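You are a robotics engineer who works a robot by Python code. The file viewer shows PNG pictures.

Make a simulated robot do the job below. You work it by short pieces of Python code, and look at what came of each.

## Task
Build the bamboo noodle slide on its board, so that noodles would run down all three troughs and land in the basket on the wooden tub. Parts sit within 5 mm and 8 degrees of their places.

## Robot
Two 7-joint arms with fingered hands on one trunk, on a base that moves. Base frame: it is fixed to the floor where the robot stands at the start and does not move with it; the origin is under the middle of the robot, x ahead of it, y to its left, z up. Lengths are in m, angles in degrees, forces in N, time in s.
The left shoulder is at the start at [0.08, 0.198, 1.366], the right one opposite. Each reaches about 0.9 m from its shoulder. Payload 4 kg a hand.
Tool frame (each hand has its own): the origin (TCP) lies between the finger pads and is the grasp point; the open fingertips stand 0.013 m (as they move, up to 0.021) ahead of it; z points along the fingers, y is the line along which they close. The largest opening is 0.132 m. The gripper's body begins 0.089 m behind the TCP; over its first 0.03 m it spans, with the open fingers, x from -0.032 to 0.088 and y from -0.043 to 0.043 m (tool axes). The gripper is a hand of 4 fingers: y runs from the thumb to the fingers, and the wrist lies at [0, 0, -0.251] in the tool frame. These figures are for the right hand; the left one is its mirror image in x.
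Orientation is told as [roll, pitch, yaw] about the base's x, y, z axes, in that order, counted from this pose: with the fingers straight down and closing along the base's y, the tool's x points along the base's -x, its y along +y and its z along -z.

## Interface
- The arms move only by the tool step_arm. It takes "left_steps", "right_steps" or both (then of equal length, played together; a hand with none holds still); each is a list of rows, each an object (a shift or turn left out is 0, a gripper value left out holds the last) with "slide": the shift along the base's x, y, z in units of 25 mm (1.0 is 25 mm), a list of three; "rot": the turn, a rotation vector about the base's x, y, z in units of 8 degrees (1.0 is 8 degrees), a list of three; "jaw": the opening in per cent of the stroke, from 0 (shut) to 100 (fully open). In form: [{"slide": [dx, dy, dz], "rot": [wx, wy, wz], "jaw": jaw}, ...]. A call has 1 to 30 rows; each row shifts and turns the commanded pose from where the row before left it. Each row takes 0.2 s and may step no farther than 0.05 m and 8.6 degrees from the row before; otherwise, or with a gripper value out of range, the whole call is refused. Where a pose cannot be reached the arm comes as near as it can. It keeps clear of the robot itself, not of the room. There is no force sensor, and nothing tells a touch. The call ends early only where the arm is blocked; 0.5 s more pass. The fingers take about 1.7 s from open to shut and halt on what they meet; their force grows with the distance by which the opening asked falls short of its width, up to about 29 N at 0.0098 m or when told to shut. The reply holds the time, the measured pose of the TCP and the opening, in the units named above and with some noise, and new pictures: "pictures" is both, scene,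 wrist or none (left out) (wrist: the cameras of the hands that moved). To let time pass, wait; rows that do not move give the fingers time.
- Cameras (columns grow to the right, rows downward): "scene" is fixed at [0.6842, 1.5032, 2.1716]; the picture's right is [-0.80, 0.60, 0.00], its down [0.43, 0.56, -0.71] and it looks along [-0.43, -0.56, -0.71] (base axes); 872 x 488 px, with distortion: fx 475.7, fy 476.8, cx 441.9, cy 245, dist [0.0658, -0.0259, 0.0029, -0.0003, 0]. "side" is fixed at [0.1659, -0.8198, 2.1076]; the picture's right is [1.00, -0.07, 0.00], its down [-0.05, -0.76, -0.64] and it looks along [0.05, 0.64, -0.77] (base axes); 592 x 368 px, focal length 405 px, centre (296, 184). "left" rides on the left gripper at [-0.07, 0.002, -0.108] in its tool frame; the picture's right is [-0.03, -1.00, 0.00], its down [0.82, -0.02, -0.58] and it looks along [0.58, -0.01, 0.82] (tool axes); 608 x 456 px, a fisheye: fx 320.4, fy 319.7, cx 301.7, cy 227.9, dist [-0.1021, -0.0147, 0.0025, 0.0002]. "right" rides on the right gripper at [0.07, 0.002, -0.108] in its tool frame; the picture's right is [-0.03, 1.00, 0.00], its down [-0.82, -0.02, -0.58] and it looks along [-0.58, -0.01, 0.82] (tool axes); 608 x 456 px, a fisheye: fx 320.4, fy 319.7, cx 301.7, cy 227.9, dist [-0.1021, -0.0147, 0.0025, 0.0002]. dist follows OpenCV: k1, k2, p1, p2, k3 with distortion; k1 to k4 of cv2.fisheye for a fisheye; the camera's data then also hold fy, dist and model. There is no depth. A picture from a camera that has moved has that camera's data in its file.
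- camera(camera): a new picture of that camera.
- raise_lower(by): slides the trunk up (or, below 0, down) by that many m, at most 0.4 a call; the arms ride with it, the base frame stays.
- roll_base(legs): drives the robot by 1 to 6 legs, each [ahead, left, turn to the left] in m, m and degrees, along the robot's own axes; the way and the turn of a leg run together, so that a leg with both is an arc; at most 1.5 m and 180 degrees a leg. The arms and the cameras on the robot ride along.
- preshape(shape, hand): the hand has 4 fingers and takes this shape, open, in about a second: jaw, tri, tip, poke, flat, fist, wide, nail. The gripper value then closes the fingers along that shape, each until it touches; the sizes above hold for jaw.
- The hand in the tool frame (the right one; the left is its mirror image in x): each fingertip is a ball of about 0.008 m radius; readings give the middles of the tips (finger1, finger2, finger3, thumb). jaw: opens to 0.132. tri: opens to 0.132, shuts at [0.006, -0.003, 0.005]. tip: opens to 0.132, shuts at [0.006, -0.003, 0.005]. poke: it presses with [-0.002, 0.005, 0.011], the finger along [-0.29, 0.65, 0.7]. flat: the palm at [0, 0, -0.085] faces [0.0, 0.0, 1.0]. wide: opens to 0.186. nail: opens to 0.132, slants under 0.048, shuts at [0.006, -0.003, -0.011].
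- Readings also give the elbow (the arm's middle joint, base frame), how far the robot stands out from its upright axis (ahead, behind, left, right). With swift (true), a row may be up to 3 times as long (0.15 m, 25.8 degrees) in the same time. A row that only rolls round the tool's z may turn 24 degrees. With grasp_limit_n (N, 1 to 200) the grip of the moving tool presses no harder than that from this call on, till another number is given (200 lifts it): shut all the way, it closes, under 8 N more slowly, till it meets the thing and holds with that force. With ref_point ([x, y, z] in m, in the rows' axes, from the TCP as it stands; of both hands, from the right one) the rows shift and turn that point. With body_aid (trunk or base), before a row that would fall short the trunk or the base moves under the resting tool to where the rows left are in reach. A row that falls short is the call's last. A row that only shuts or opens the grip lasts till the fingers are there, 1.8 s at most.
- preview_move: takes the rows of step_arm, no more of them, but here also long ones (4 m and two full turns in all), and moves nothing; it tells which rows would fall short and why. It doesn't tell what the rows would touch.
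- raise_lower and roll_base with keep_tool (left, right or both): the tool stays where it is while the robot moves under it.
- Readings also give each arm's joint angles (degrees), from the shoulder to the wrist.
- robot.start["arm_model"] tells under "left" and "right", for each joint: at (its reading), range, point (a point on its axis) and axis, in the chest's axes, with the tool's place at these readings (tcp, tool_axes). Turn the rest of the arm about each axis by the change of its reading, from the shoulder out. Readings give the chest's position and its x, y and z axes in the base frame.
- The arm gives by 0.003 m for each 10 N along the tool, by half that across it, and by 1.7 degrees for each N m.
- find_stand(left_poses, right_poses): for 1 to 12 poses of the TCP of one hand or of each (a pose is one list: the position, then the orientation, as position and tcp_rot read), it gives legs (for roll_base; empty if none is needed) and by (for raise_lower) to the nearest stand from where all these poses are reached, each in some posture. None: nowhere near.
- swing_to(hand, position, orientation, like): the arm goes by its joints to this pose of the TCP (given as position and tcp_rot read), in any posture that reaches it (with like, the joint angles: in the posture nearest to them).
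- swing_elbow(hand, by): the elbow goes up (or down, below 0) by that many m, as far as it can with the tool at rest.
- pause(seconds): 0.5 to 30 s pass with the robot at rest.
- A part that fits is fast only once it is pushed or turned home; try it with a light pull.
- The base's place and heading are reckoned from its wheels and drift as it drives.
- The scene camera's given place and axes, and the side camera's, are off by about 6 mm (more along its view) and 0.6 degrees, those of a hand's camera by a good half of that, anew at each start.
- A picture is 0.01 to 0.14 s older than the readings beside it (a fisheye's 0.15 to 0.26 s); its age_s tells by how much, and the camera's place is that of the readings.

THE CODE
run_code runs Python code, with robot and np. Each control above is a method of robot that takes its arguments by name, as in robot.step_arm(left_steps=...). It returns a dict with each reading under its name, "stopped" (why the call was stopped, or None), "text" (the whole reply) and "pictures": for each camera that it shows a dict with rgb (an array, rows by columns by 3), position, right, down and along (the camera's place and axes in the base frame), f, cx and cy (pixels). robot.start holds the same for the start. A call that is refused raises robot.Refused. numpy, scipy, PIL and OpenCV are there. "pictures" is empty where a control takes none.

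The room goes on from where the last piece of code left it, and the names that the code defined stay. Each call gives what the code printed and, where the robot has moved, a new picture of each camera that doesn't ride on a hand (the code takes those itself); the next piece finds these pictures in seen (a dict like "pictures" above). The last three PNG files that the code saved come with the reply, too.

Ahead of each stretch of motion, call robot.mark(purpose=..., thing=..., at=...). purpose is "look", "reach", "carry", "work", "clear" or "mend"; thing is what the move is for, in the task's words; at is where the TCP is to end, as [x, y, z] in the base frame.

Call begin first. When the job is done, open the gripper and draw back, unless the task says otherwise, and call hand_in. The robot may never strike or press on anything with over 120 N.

Request:
begin()

```text
The code runs in /workdir/runs/start0.
time_s: 0.0
left_position: [0.3058, 0.0849, 0.9869]
left_tcp_rot: [0.0, 0.0, 0.0]
left_finger_gap: 0.132
left_shape: jaw
left_fingertips: [[-0.0181, 0.0736, 0.0045], [0.0184, 0.0737, 0.0052], [0.018, -0.0741, 0.0053], [-0.0183, -0.0745, 0.0047]]
left_joint angles: [-26.5, -60.1, 85.6, 88.8, 116.6, 151.9, -126.9]
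left_elbow: [0.0428, 0.2173, 1.1443]
right_position: [0.3512, -0.1627, 0.9872]
right_tcp_rot: [0.0, 0.0, -0.1]
right_finger_gap: 0.1318
right_shape: jaw
right_fingertips: [[0.0181, 0.0733, 0.0056], [-0.0177, 0.0745, 0.0056], [-0.0178, -0.0739, 0.0047], [0.0183, -0.0741, 0.0045]]
right_joint angles: [-7.2, -52.8, 83.6, 85.0, 112.9, 156.1, 30.2]
right_elbow: [0.0612, -0.1997, 1.1363]
trunk travel left (down, up): [-0.775, 0.065]
robot x, y, heading: [0.0036, -0.0037, -0.2]
stands out: [0.412, 0.275, 0.338, 0.275]
chest position: [0.0002, -0.0002, 1.3657]
chest axes: [[1.0, 0.0, -0.0006], [0.0, 1.0, 0.0001], [0.0006, -0.0001, 1.0]]
at 0 s; pictures: scene, side
```

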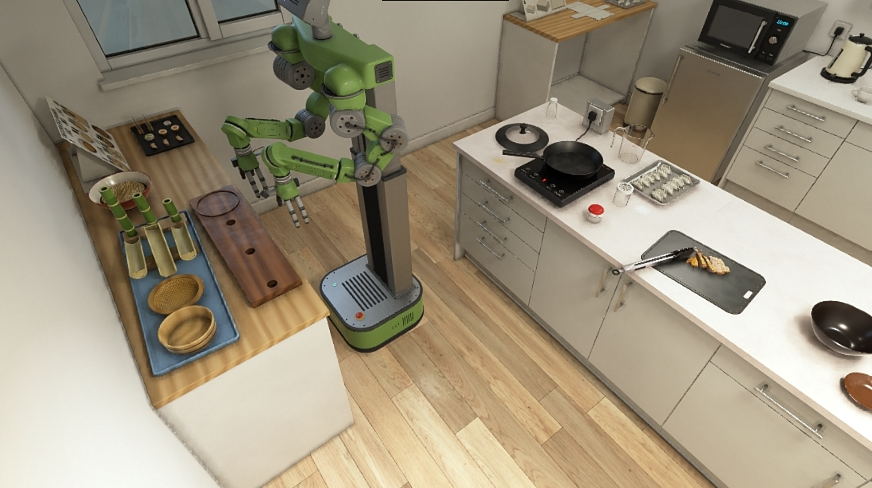

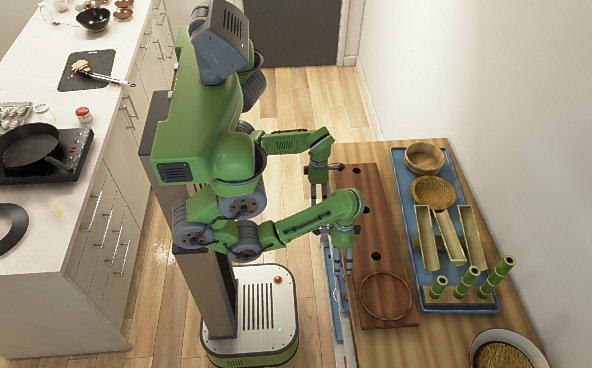

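```python
import cv2, json
from PIL import Image
print(robot.start.keys())
for k,v in robot.start.items():
    if k not in('pictures','text'): print(k, v)
for c,p in robot.start['pictures'].items():
    print(c,{k:v for k,v in p.items() if k!='rgb'})
def crop(p,box,s,name):
    im=Image.fromarray(p['rgb']).crop(box); im=im.resize((im.width*s,im.height*s),Image.LANCZOS); im.save(name)
crop(robot.start['pictures']['scene'],(30,80,330,410),4,'a.png')
crop(robot.start['pictures']['side'],(330,125,580,368),5,'b.png')
```

```text
dict_keys(['stopped', 'text', 'time_s', 'left_position', 'left_tcp_rot', 'left_finger_gap', 'left_shape', 'left_fingertips', 'left_joint angles', 'left_elbow', 'right_position', 'right_tcp_rot', 'right_finger_gap', 'right_shape', 'right_fingertips', 'right_joint angles', 'right_elbow', 'trunk travel left (down, up)', 'robot x, y, heading', 'stands out', 'chest position', 'chest axes', 'pictures', 'arm_model'])
stopped None
time_s 0.0
left_position [0.3058, 0.0849, 0.9869]
left_tcp_rot [0.0, 0.0, 0.0]
left_finger_gap 0.132
left_shape jaw
left_fingertips [[-0.0181, 0.0736, 0.0045], [0.0184, 0.0737, 0.0052], [0.018, -0.0741, 0.0053], [-0.0183, -0.0745, 0.0047]]
left_joint angles [-26.5, -60.1, 85.6, 88.8, 116.6, 151.9, -126.9]
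left_elbow [0.0428, 0.2173, 1.1443]
right_position [0.3512, -0.1627, 0.9872]
right_tcp_rot [0.0, 0.0, -0.1]
right_finger_gap 0.1318
right_shape jaw
right_fingertips [[0.0181, 0.0733, 0.0056], [-0.0177, 0.0745, 0.0056], [-0.0178, -0.0739, 0.0047], [0.0183, -0.0741, 0.0045]]
right_joint angles [-7.2, -52.8, 83.6, 85.0, 112.9, 156.1, 30.2]
right_elbow [0.0612, -0.1997, 1.1363]
trunk travel left (down, up) [-0.775, 0.065]
robot x, y, heading [0.0036, -0.0037, -0.2]
stands out [0.412, 0.275, 0.338, 0.275]
chest position [0.0002, -0.0002, 1.3657]
chest axes [[1.0, 0.0, -0.0006], [0.0, 1.0, 0.0001], [0.0006, -0.0001, 1.0]]
arm_model {'left': {'at': [-26.53, -60.13, 85.64, 88.79, 116.58, 151.92, -126.89], 'range': [[-107.0, 107.0], [-66.0, 124.0], [-26.0, 95.0], [2.0, 147.0], [-164.0, 164.0], [-164.0, 164.0], [-172.0, 172.0]], 'point': [[0.0791, 0.1976, 0.1002], [0.0791, 0.1976, 0.0002], [-0.0511, 0.2627, -0.0835], [0.0428, 0.2158, -0.2195], [0.1357, 0.1695, -0.2121], [0.3048, 0.085, -0.1266], [0.3048, 0.085, -0.1966]], 'axis': [[-0.0006, 0.0001, 1.0], [-0.4467, -0.8947, -0.0002], [-0.4467, -0.8947, -0.0002], [-0.4467, -0.8947, -0.0002], [-0.8152, 0.4071, -0.4121], [-0.5202, 0.6927, 0.4996], [-0.0007, 0.0003, 1.0]], 'slides': [False, False, False, False, False, False, False], 'tcp': [0.3049, 0.0849, -0.378], 'tool_axes': [[-1.0, -0.0001, -0.0007], [-0.0001, 1.0, -0.0003], [0.0007, -0.0003, -1.0]]}, 'right': {'at': [-7.23, -52.82, 83.65, 85.0, 112.93, 156.12, 30.16], 'range': [[-107.0, 107.0], [-66.0, 124.0], [-26.0, 95.0], [2.0, 147.0], [-164.0, 164.0], [-164.0, 164.0], [-172.0, 172.0]], 'point': [[0.0791, -0.1974, 0.1002], [0.0791, -0.1974, 0.0002], [-0.0535, -0.2143, -0.1014], [0.0626, -0.1996, -0.227], [0.1654, -0.1865, -0.2169], [0.3506, -0.163, -0.1264], [0.3506, -0.163, -0.1964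]], 'axis': [[0.0006, -0.0001, -1.0], [0.1258, -0.9921, 0.0001], [0.1258, -0.9921, 0.0001], [0.1258, -0.9921, 0.0001], [0.8927, 0.1132, 0.4361], [0.7492, 0.4349, -0.4996], [0.0008, 0.0001, -1.0]], 'slides': [False, False, False, False, False, False, False], 'tcp': [0.3508, -0.163, -0.3777], 'tool_axes': [[-1.0, 0.0001, -0.0008], [0.0001, 1.0, 0.0001], [0.0008, 0.0001, -1.0]]}}
scene {'position': array([0.6842, 1.5032, 2.1716]), 'right': array([-0.798 ,  0.6026,  0.    ]), 'down': array([ 0.426 ,  0.5642, -0.7073]), 'along': array([-0.4262, -0.5645, -0.7069]), 'f': 475.7, 'cx': 441.9, 'cy': 245.0, 'fy': 476.8, 'dist': array([ 0.0658, -0.0259,  0.0029, -0.0003,  0.    ]), 'model': 'radial', 'age_s': 0.094}
right {'position': array([ 0.2815, -0.16  ,  1.095 ]), 'right': array([0.0261, 0.9997, 0.0015]), 'down': array([ 0.8159, -0.0221,  0.5778]), 'along': array([ 0.5776, -0.0138, -0.8162]), 'f': 320.4, 'cx': 301.7, 'cy': 227.9, 'fy': 319.7, 'dist': array([-0.1021, -0.0147,  0.0025,  0.0002]), 'model': 'fisheye', 'age_s': 0.225}
left {'position': array([0.3754, 0.087 , 1.0939]), 'right': array([ 2.540e-02, -9.997e-01,  6.000e-04]), 'down': array([-0.816 , -0.0205,  0.5777]), 'along': array([-0.5775, -0.0152, -0.8163]), 'f': 320.4, 'cx': 301.7, 'cy': 227.9, 'fy': 319.7, 'dist': array([-0.1021, -0.0147,  0.0025,  0.0002]), 'model': 'fisheye', 'age_s': 0.234}
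side {'position': array([ 0.1659, -0.8198,  2.1076]), 'right': array([ 0.9975, -0.0709,  0.    ]), 'down': array([-0.0543, -0.7638, -0.6431]), 'along': array([ 0.0456,  0.6415, -0.7658]), 'f': 404.8, 'cx': 296.0, 'cy': 184.0, 'age_s': 0.104}
at 0 s; pictures: a.png, b.png
```

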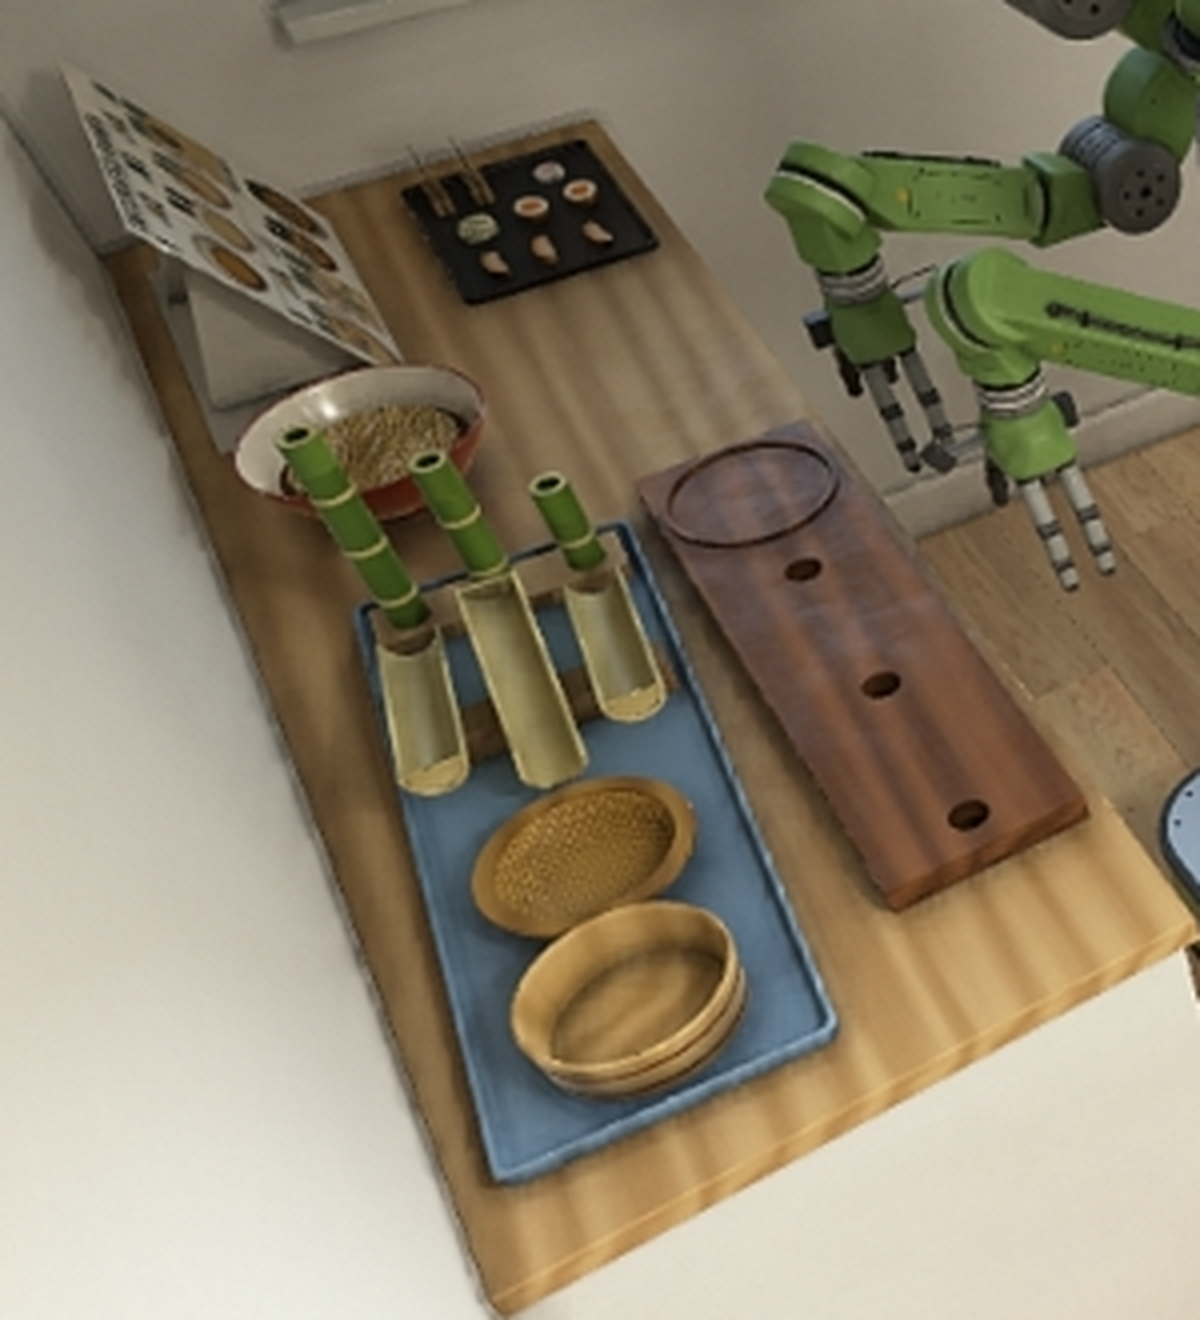

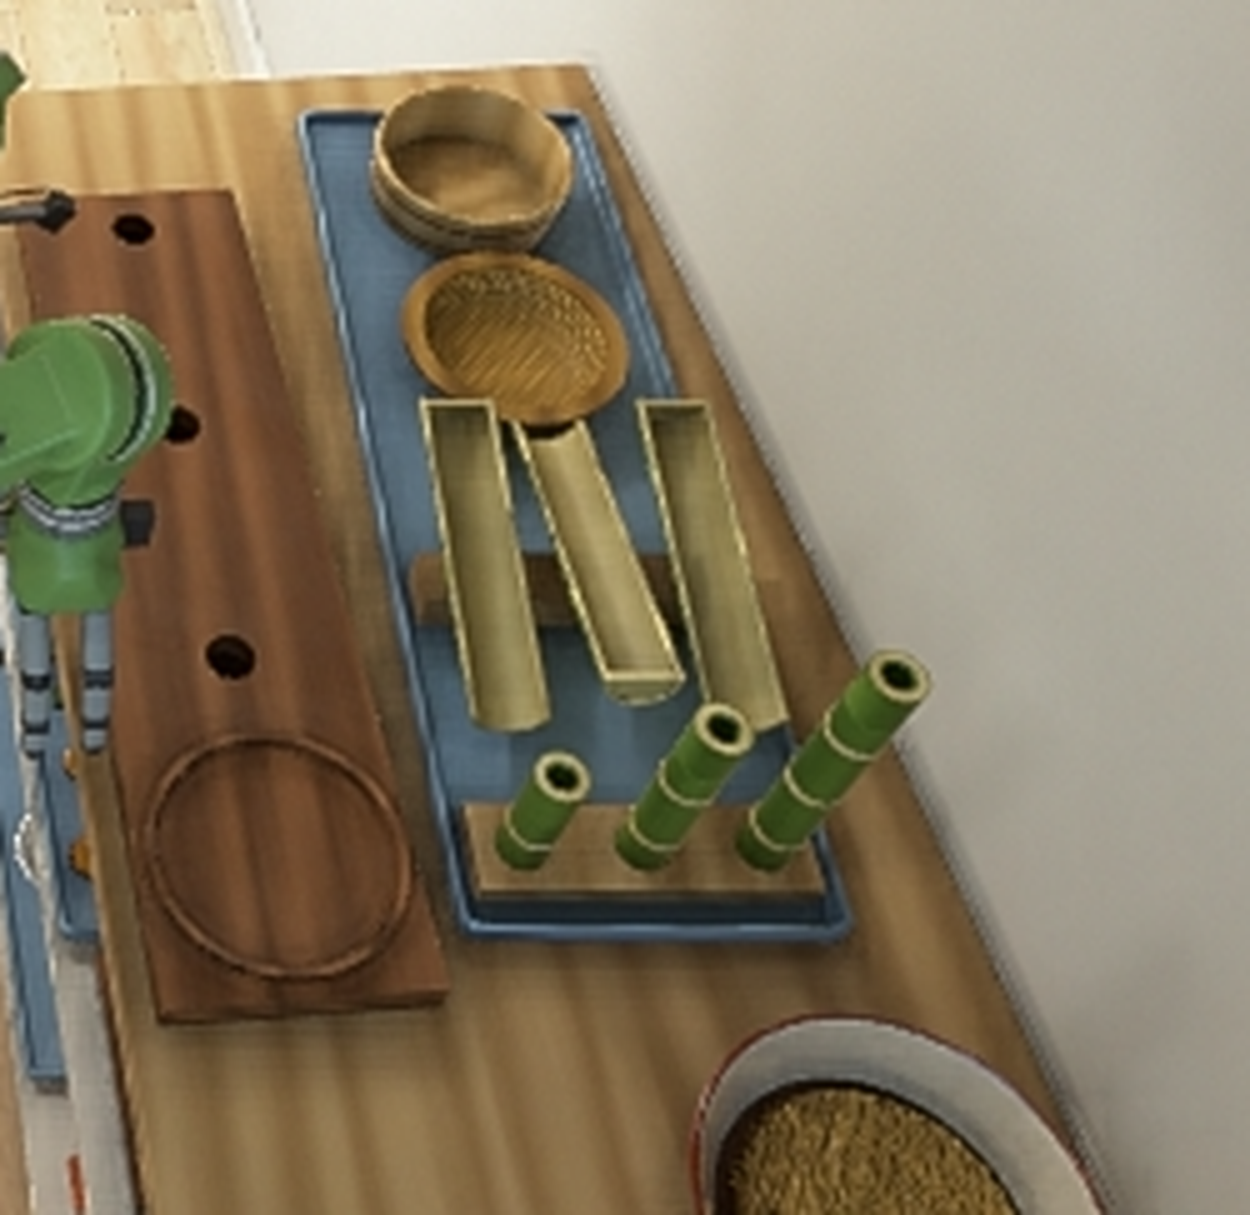

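```python
for c in ('left','right'):
    p=robot.start['pictures'][c]
    Image.fromarray(p['rgb']).resize((1216,912),Image.LANCZOS).save(c+'.png')
print(robot.start['text'])
```

```text
time_s: 0.0
left_position: [0.3058, 0.0849, 0.9869]
left_tcp_rot: [0.0, 0.0, 0.0]
left_finger_gap: 0.132
left_shape: jaw
left_fingertips: [[-0.0181, 0.0736, 0.0045], [0.0184, 0.0737, 0.0052], [0.018, -0.0741, 0.0053], [-0.0183, -0.0745, 0.0047]]
left_joint angles: [-26.5, -60.1, 85.6, 88.8, 116.6, 151.9, -126.9]
left_elbow: [0.0428, 0.2173, 1.1443]
right_position: [0.3512, -0.1627, 0.9872]
right_tcp_rot: [0.0, 0.0, -0.1]
right_finger_gap: 0.1318
right_shape: jaw
right_fingertips: [[0.0181, 0.0733, 0.0056], [-0.0177, 0.0745, 0.0056], [-0.0178, -0.0739, 0.0047], [0.0183, -0.0741, 0.0045]]
right_joint angles: [-7.2, -52.8, 83.6, 85.0, 112.9, 156.1, 30.2]
right_elbow: [0.0612, -0.1997, 1.1363]
trunk travel left (down, up): [-0.775, 0.065]
robot x, y, heading: [0.0036, -0.0037, -0.2]
stands out: [0.412, 0.275, 0.338, 0.275]
chest position: [0.0002, -0.0002, 1.3657]
chest axes: [[1.0, 0.0, -0.0006], [0.0, 1.0, 0.0001], [0.0006, -0.0001, 1.0]]
at 0 s; pictures: left.png, right.png
```

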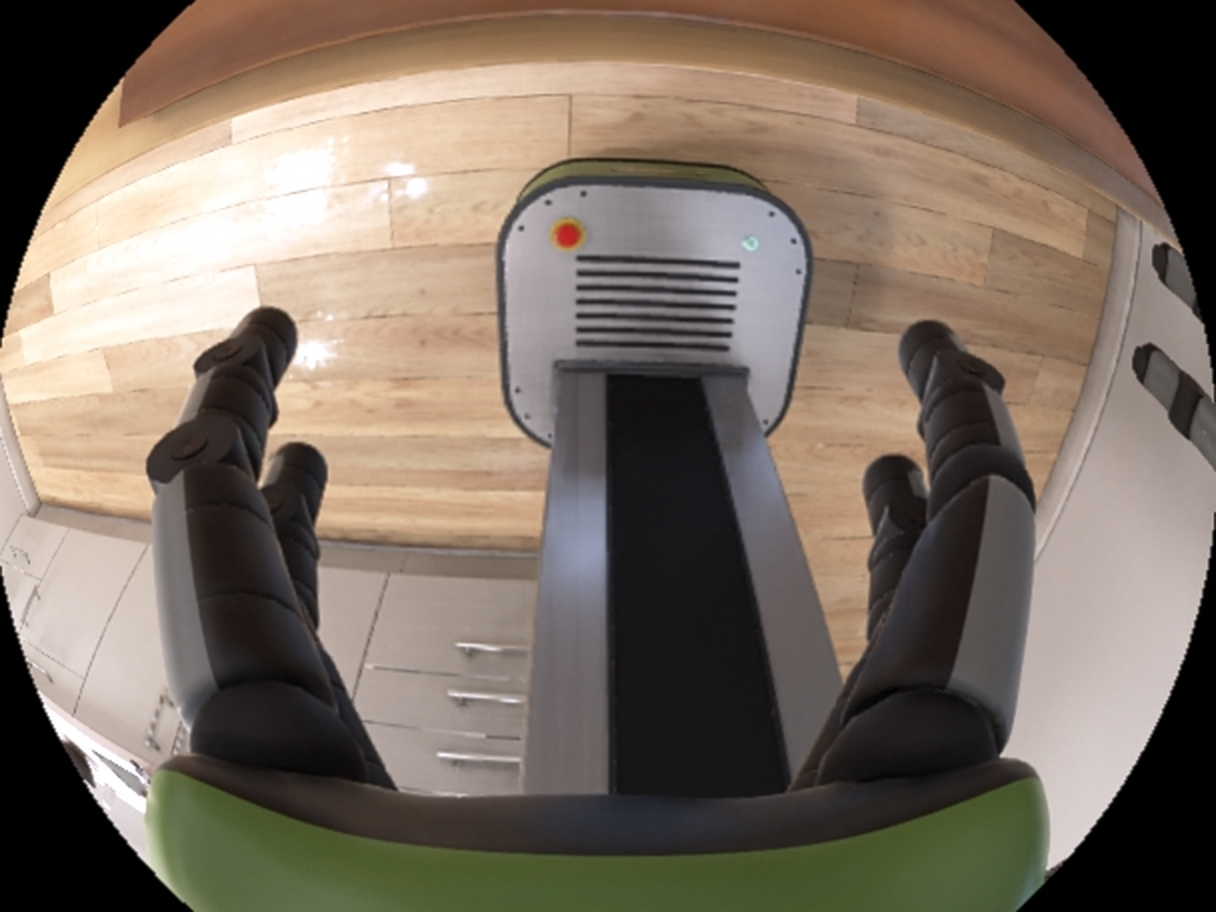

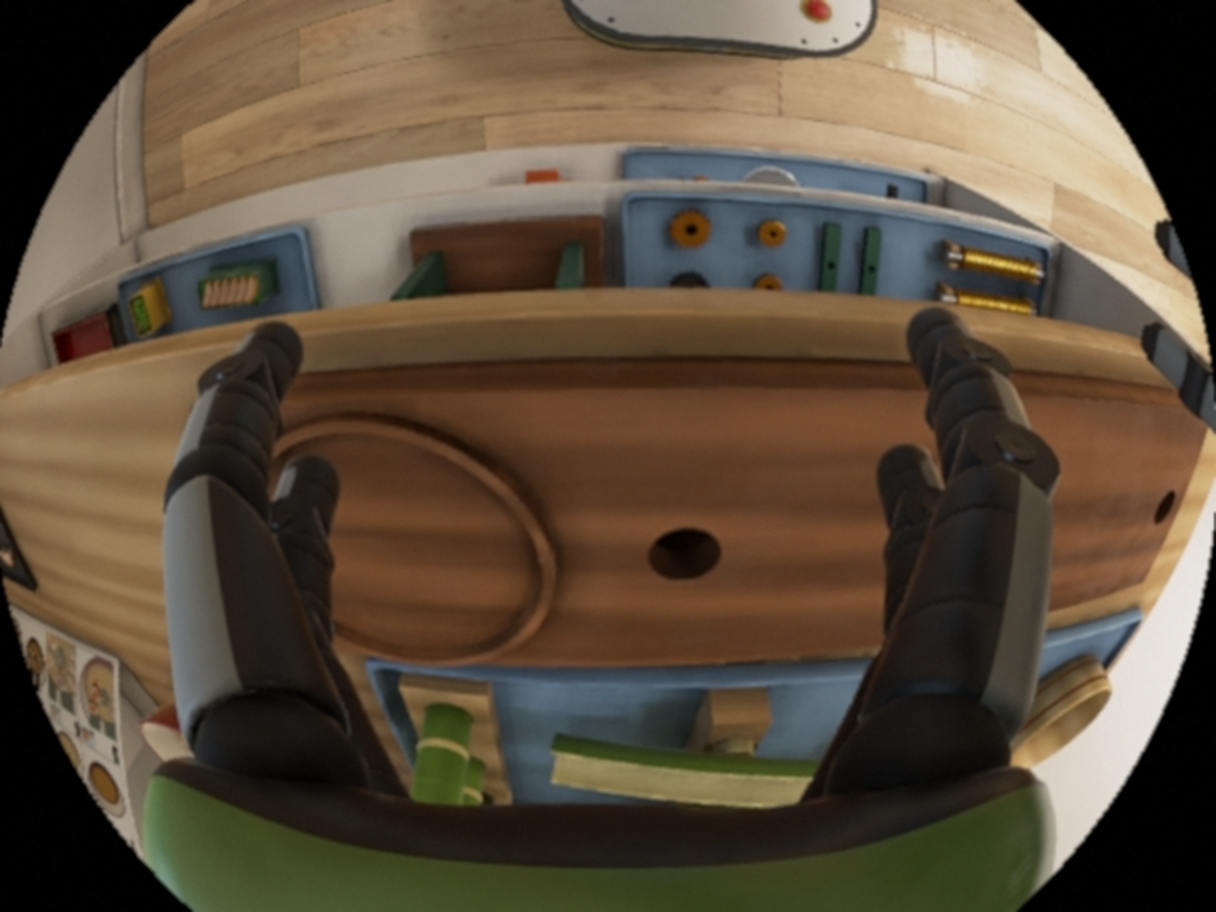

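```python
from scipy.spatial.transform import Rotation as Rot
from scipy.optimize import least_squares
def Kof(p): return np.array([[p['f'],0,p['cx']],[0,p.get('fy',p['f']),p['cy']],[0,0,1.]])
def Rof(p): return np.array([p['right'],p['down'],p['along']],float)
def proj(p,X):
    X=np.atleast_2d(np.array(X,float)); Y=(X-p['position'])@Rof(p).T
    m=p.get('model'); K=Kof(p)
    if m=='fisheye':
        r=np.hypot(Y[:,0],Y[:,1]); th=np.arctan2(r,Y[:,2]); k=p['dist']
        td=th*(1+k[0]*th**2+k[1]*th**4+k[2]*th**6+k[3]*th**8); s=td/np.maximum(r,1e-9)
        x=Y[:,0]*s;y=Y[:,1]*s
    else:
        x=Y[:,0]/Y[:,2];y=Y[:,1]/Y[:,2]
        if m=='radial':
            k1,k2,p1,p2,k3=p['dist']; r2=x*x+y*y; f=1+k1*r2+k2*r2**2+k3*r2**3
            x,y=x*f+2*p1*x*y+p2*(r2+2*x*x), y*f+p1*(r2+2*y*y)+2*p2*x*y
    return np.stack([K[0,0]*x+K[0,2],K[1,1]*y+K[1,2]],1)
def ray(p,uv):
    uv=np.atleast_2d(np.array(uv,float)); K=Kof(p); m=p.get('model')
    x=(uv[:,0]-K[0,2])/K[0,0]; y=(uv[:,1]-K[1,2])/K[1,1]
    if m=='fisheye':
        td=np.hypot(x,y); k=p['dist']; th=td.copy()
        for i in range(30):
            f=th*(1+k[0]*th**2+k[1]*th**4+k[2]*th**6+k[3]*th**8)-td
            df=1+3*k[0]*th**2+5*k[1]*th**4+7*k[2]*th**6+9*k[3]*th**8
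            th-=f/df
        s=np.sin(th)/np.maximum(td,1e-9); d=np.stack([x*s,y*s,np.cos(th)],1)
    else:
        if m=='radial':
            q=cv2.undistortPoints(uv.reshape(-1,1,2),K,np.array(p['dist'])).reshape(-1,2); x,y=q[:,0],q[:,1]
        d=np.stack([x,y,np.ones_like(x)],1)
    d=d@np.linalg.inv(Rof(p)).T
    return d/np.linalg.norm(d,axis=1,keepdims=True)
def onz(p,uv,z):
    d=ray(p,uv); t=(z-p['position'][2])/d[:,2]; return p['position']+d*t[:,None]
def tri(obs):
    A=np.zeros((3,3));b=np.zeros(3)
    for p,uv in obs:
        d=ray(p,uv)[0]; M=np.eye(3)-np.outer(d,d); A+=M;b+=M@p['position']
    X=np.linalg.solve(A,b)
    return X,[np.round(proj(p,X)[0]-uv,1) for p,uv in obs]
def avgpic(c,n=6):
    ps=[robot.camera(camera=c)['pictures'][c] for i in range(n)]
    p=dict(ps[-1]); p['rgb']=np.mean([q['rgb'] for q in ps],0).round().astype(np.uint8)
    for k in('position','right','down','along'): p[k]=np.mean([q[k] for q in ps],0)
    return p
from PIL import ImageDraw
def zoom(p,box,s,name,pts=None,lines=None,gamma=1.0,grid=10):
    a=p['rgb']
    if gamma!=1: a=(255*(a/255.)**gamma).astype(np.uint8)
    im=Image.fromarray(a).crop(box); im=im.resize((im.width*s,im.height*s),Image.BICUBIC); d=ImageDraw.Draw(im)
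    T=lambda q:((q[0]+.5-box[0])*s,(q[1]+.5-box[1])*s)
    if grid:
        for u in range((box[0]//grid+1)*grid,box[2],grid):
            x=T((u,0))[0]; d.line([(x,0),(x,8)],fill=(255,255,0)); d.text((x+2,8),str(u),fill=(255,255,0))
        for v in range((box[1]//grid+1)*grid,box[3],grid):
            y=T((0,v))[1]; d.line([(0,y),(8,y)],fill=(255,255,0)); d.text((10,y-5),str(v),fill=(255,255,0))
    if pts is not None:
        for q in proj(p,pts):
            x,y=T(q); d.ellipse([x-2,y-2,x+2,y+2],fill=(255,0,255))
    for L in (lines or []):
        d.line([T(q) for q in proj(p,L)],fill=(255,0,255),width=1)
    if name: im.save(name)
    return im
S0=avgpic('scene');D0=avgpic('side');R0=avgpic('right');L0=avgpic('left')
np.set_printoptions(precision=4,suppress=True,linewidth=150)
f4=lambda x,y:(30+x/4-.5,80+y/4-.5); f5=lambda x,y:(330+x/5-.5,125+y/5-.5)
for n,a,b in [('h1',(803,569),(231,657)),('h2',(881,684),(178,425)),('h3',(968,815),(133,229)),('pS',(548,485),(562,777)),('pM',(428,461),(724,729)),('pL',(297,436),(899,675)),
  ('board c',(886,893),(231,190)),('board d',(637,481),(447,991)),('board e',(806,421),(158,1012)),('tablec',(505,1300),(587,67)),('tub',(625,985),(472,155)),('basket',(583,855),(516,337)),('ring',(752,492),(277,855))]:
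    print(n,*tri([(S0,f4(*a)),(D0,f5(*b))]))
zoom(S0,(85,170,215,300),9,'a.png'); zoom(D0,(400,190,530,320),9,'b.png'); zoom(R0,(150,290,470,420),4,'c.png',gamma=.7,grid=20)
```

```text
h1 [ 0.4948 -0.1363  0.8833] [array([ 1.5, -0.2]), array([1.7, 0.1])]
h2 [0.4942 0.063  0.8821] [array([ 1.5, -0.3]), array([1.5, 0.1])]
h3 [0.494  0.2629 0.8803] [array([ 1.7, -0.4]), array([1.4, 0.1])]
pS [ 0.6566 -0.2828  0.9734] [array([ 1.8, -0. ]), array([ 2., -0.])]
pM [ 0.7339 -0.2889  1.0359] [array([1.8, 0.1]), array([ 2. , -0.1])]
pL [ 0.8115 -0.2935  1.0982] [array([1.9, 0.2]), array([ 2.1, -0.2])]
board c [0.5828 0.302  0.8786] [array([ 1.7, -0.4]), array([1.4, 0. ])]
board d [ 0.5816 -0.3748  0.8808] [array([ 1.4, -0.1]), array([1.8, 0.1])]
board e [ 0.4048 -0.3749  0.8784] [array([ 1.9, -0.3]), array([2.5, 0.3])]
tablec [0.939  0.4617 0.8435] [array([-0.,  0.]), array([-0.,  0.])]
tub [0.7786 0.2982 0.9109] [array([ 2.4, -0.4]), array([ 1.7, -0.1])]
basket [0.7684 0.1216 0.8919] [array([ 2.2, -0.2]), array([ 1.7, -0.1])]
ring [ 0.4948 -0.2818  0.885 ] [array([ 1.4, -0.2]), array([1.6, 0.1])]
at 0 s; pictures: a.png, b.png, c.png
```

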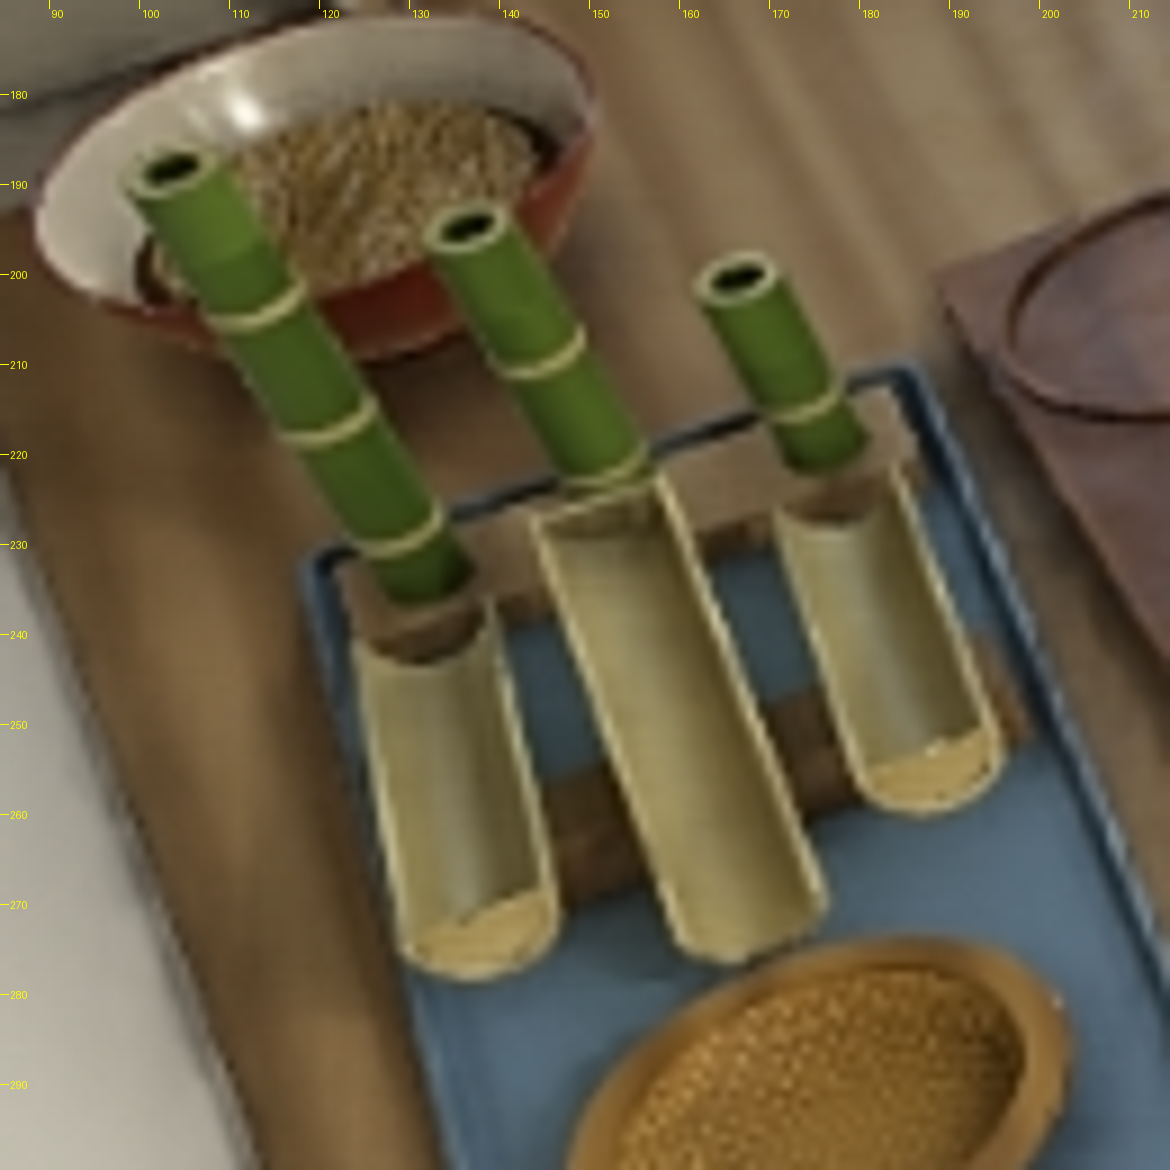

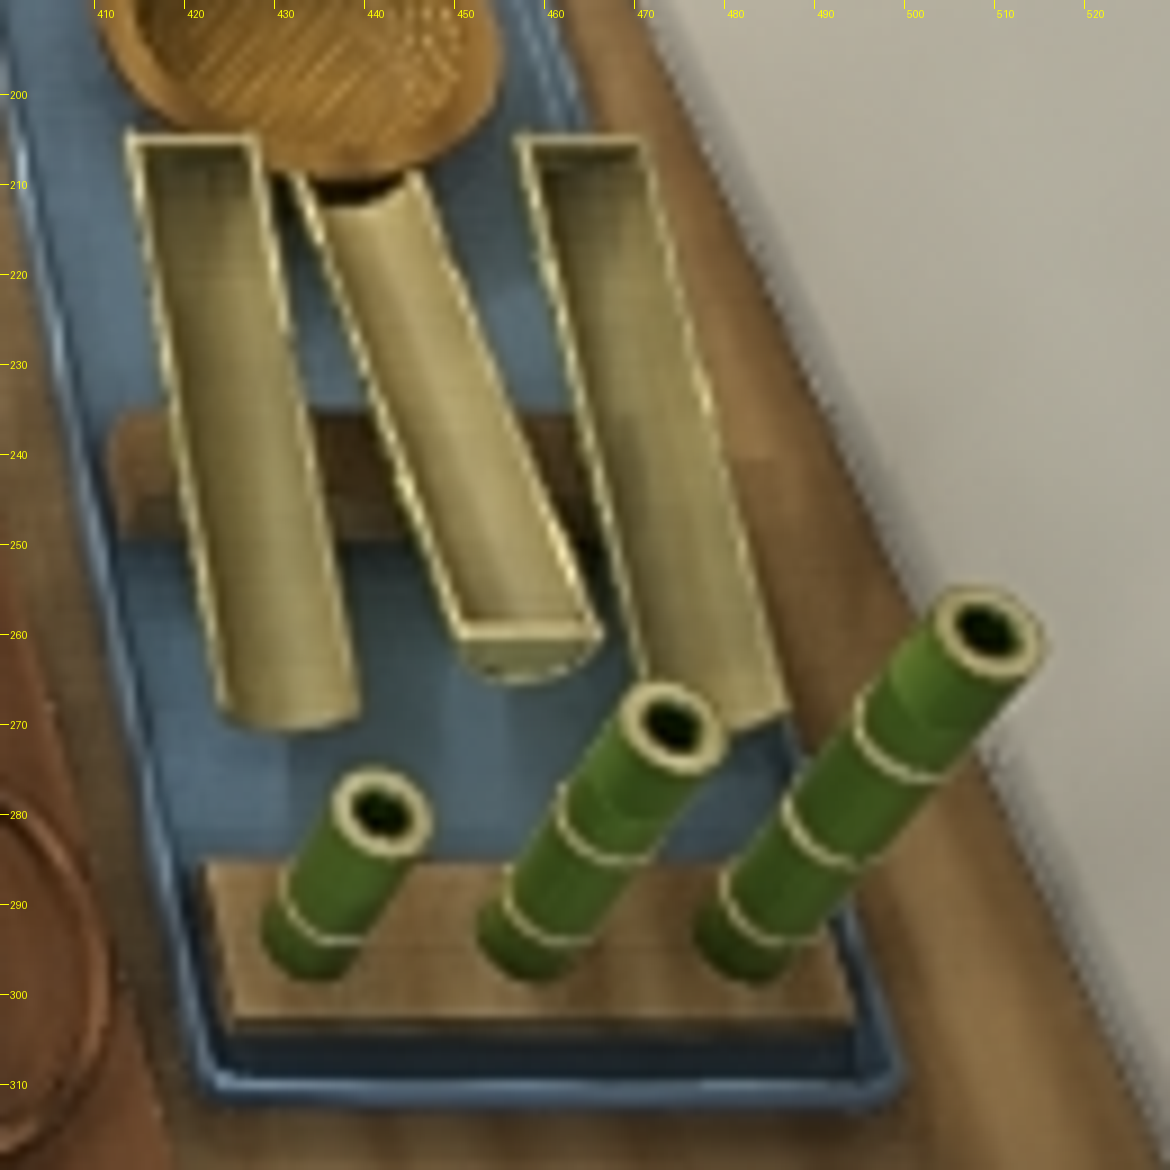

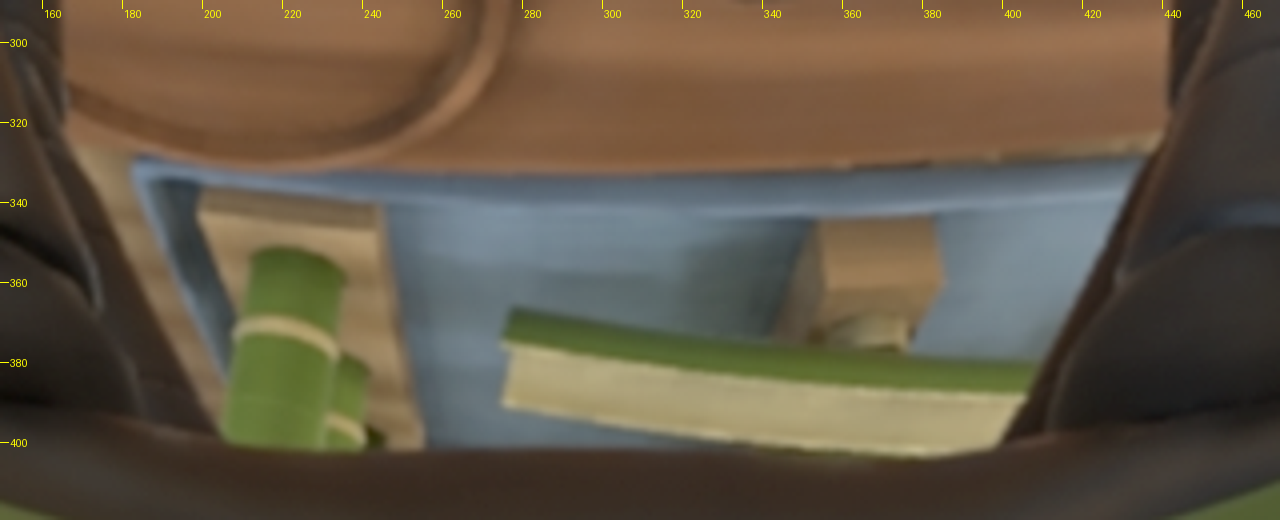

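```python
g=lambda x,y:(85+x/9-.5,170+y/9-.5); h=lambda x,y:(400+x/9-.5,190+y/9-.5)
TC={'A_cf':((850,760),(255,138)),'A_cn':((995,725),(131,138)),'A_of':((777,510),(358,708)),'A_on':((897,468),(224,710)),
'B_cf':((535,520),(600,632)),'B_cn':((662,476),(457,635)),'B_of':((675,935),(415,175)),'B_on':((825,900),(297,178)),
'C_cf':((402,935),(642,140)),'C_cn':((552,890),(520,140)),'C_of':((355,645),(785,708)),
'pS':((737,277),(383,813)),'pM':((467,227),(673,727)),'pL':((171,169),(989,633))}
for n,(a,b) in TC.items(): print(n,*tri([(S0,g(*a)),(D0,h(*b))]))
zoom(S0,(180,140,320,320),7,'a.png',gamma=.8); zoom(D0,(300,150,440,340),7,'b.png',gamma=.8); zoom(R0,(100,150,608,420),3,'c.png',gamma=.7,grid=20)
print(onz(R0,[(342,276.5),(582,253)],0.88))
```

```text
A_cf [0.7031 0.0156 0.9551] [array([ 2.1, -0.2]), array([ 1.9, -0.1])]
A_cn [0.6547 0.0226 0.9501] [array([ 1.6, -0.2]), array([ 1.5, -0. ])]
A_of [ 0.6864 -0.2109  0.9102] [array([ 1.4, -0.1]), array([ 1.5, -0. ])]
A_on [ 0.638  -0.2083  0.91  ] [array([ 1.6, -0.1]), array([1.7, 0. ])]
B_cf [ 0.7647 -0.2077  0.9504] [array([1.5, 0. ]), array([ 1.5, -0.1])]
B_cn [ 0.7154 -0.205   0.9498] [array([ 2., -0.]), array([ 2.1, -0.1])]
B_of [0.7827 0.0225 0.914 ] [array([ 2.5, -0.2]), array([ 2.1, -0.2])]
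B_on [0.7351 0.0289 0.9074] [array([ 1.7, -0.2]), array([ 1.5, -0.1])]
C_cf [0.8584 0.0068 0.9515] [array([ 2.4, -0.1]), array([ 2. , -0.2])]
C_cn [0.8106 0.012  0.9489] [array([ 2.1, -0.1]), array([ 1.8, -0.2])]
C_of [ 0.8422 -0.223   0.9127] [array([1.9, 0. ]), array([ 1.9, -0.1])]
pS [ 0.6562 -0.2835  0.9751] [array([ 1.7, -0. ]), array([ 2., -0.])]
pM [ 0.734  -0.2889  1.0361] [array([1.9, 0.1]), array([ 2.1, -0.1])]
pL [ 0.8115 -0.2947  1.0984] [array([2. , 0.2]), array([ 2.2, -0.2])]
[[ 0.4907 -0.1273  0.88  ]
 [ 0.4942  0.2769  0.88  ]]
at 0 s; pictures: a.png, b.png, c.png
```

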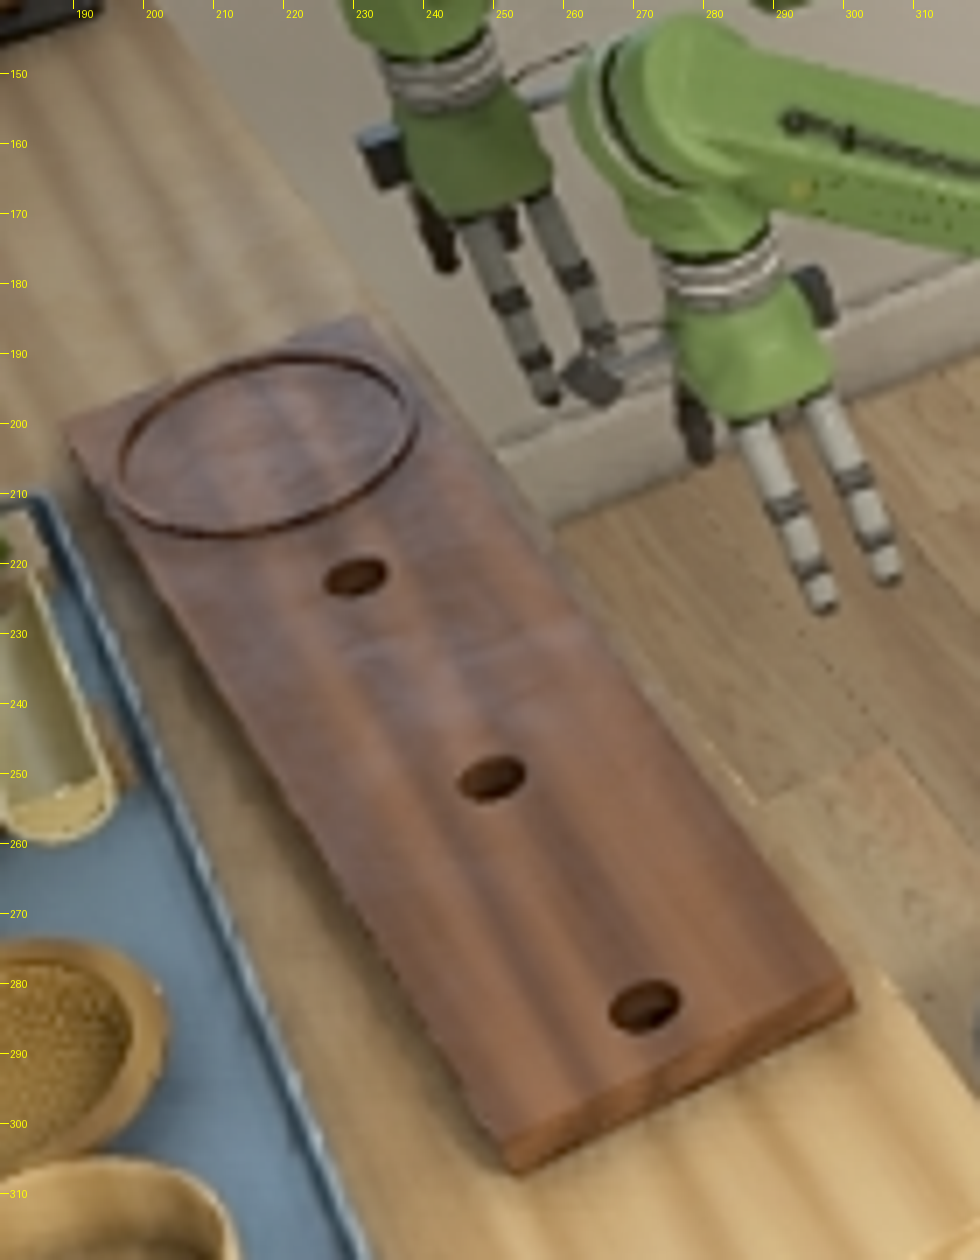

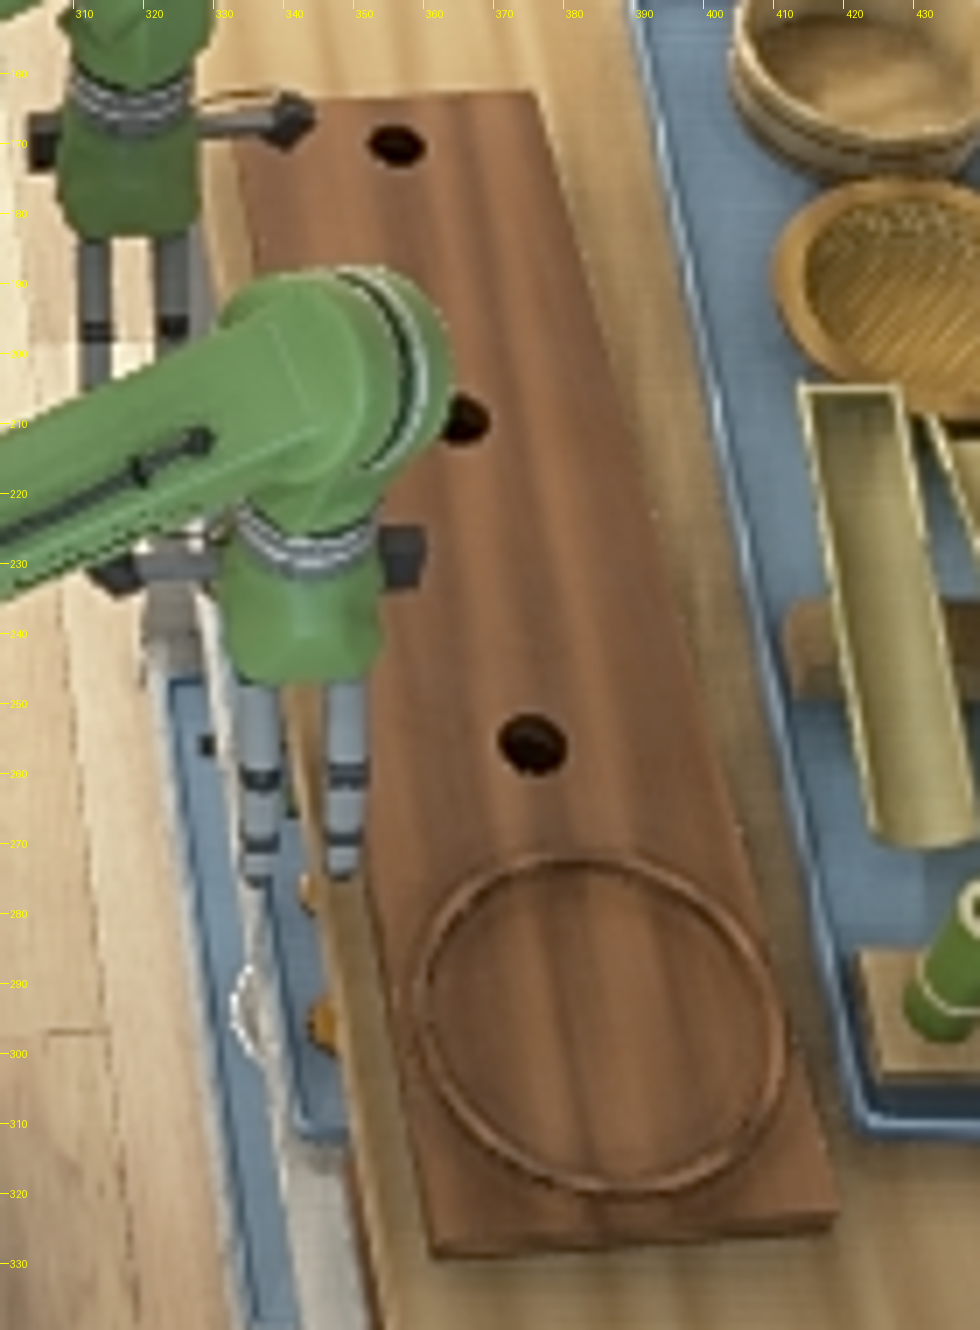

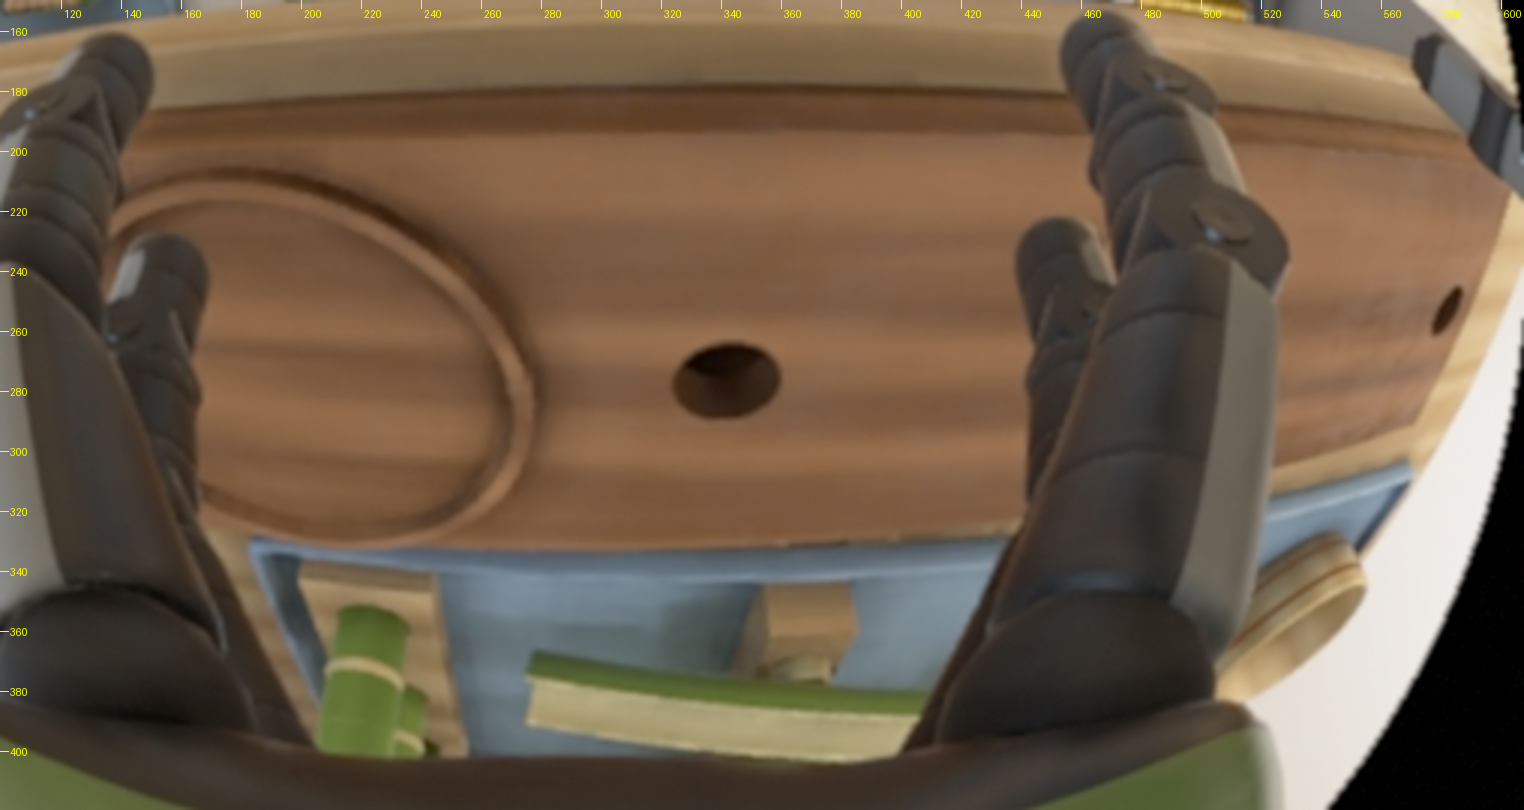

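```python
def TR(rpy):  # tool axes as columns
    return Rot.from_euler('xyz',rpy,degrees=True).as_matrix()@np.diag([-1.,1,-1])
def RPY(R): return Rot.from_matrix(R@np.diag([-1.,1,-1])).as_euler('xyz',degrees=True)
s=robot.start
def tips(r,hd): return np.array(r[hd+'_position'])+np.array(r[hd+'_fingertips'])@TR(r[hd+'_tcp_rot']).T
print(tips(s,'left'),tips(s,'right'))
print(proj(S0,tips(s,'left')),proj(S0,tips(s,'right')),proj(D0,tips(s,'right')),proj(R0,tips(s,'right')),proj(R0,tips(s,'left')),proj(L0,tips(s,'left')),proj(L0,tips(s,'right')),sep='\n')
zoom(S0,(230,160,320,240),12,'a.png',pts=np.vstack([tips(s,'left'),tips(s,'right')]),gamma=.7)
zoom(D0,(180,220,400,368),6,'b.png',pts=np.vstack([tips(s,'left'),tips(s,'right')]))
zoom(S0,(290,230,450,450),6,'c.png',pts=np.vstack([tips(s,'left'),tips(s,'right')]))
```

```text
[[0.3239 0.1585 0.9824]
 [0.2874 0.1586 0.9817]
 [0.2878 0.0108 0.9816]
 [0.3241 0.0104 0.9822]] [[ 0.3332 -0.0894  0.9816]
 [ 0.369  -0.0882  0.9816]
 [ 0.3689 -0.2366  0.9825]
 [ 0.3328 -0.2368  0.9827]]
[[299.2354 225.6945]
 [308.5107 221.8073]
 [291.2265 201.3246]
 [282.2166 204.8074]]
[[269.3795 192.6965]
 [260.6449 196.3095]
 [246.1225 177.5662]
 [254.7837 174.3161]]
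[[330.8163 231.5241]
 [341.5121 230.5912]
 [348.3873 270.8498]
 [336.7435 271.6122]]
[[465.2985 171.3295]
 [451.4981 236.6161]
 [152.017  243.893 ]
 [131.8449 180.0015]]
[[624.0511 190.1244]
 [626.9307 158.926 ]
 [584.6313 121.8203]
 [578.2882 172.8224]]
[[134.2254 173.1816]
 [151.2135 239.1236]
 [450.316  244.2937]
 [471.3387 180.4148]]
[[578.2948 185.6015]
 [586.9365 136.6581]
 [627.3117 175.2472]
 [622.4768 205.2555]]
at 0 s; pictures: a.png, b.png, c.png
```

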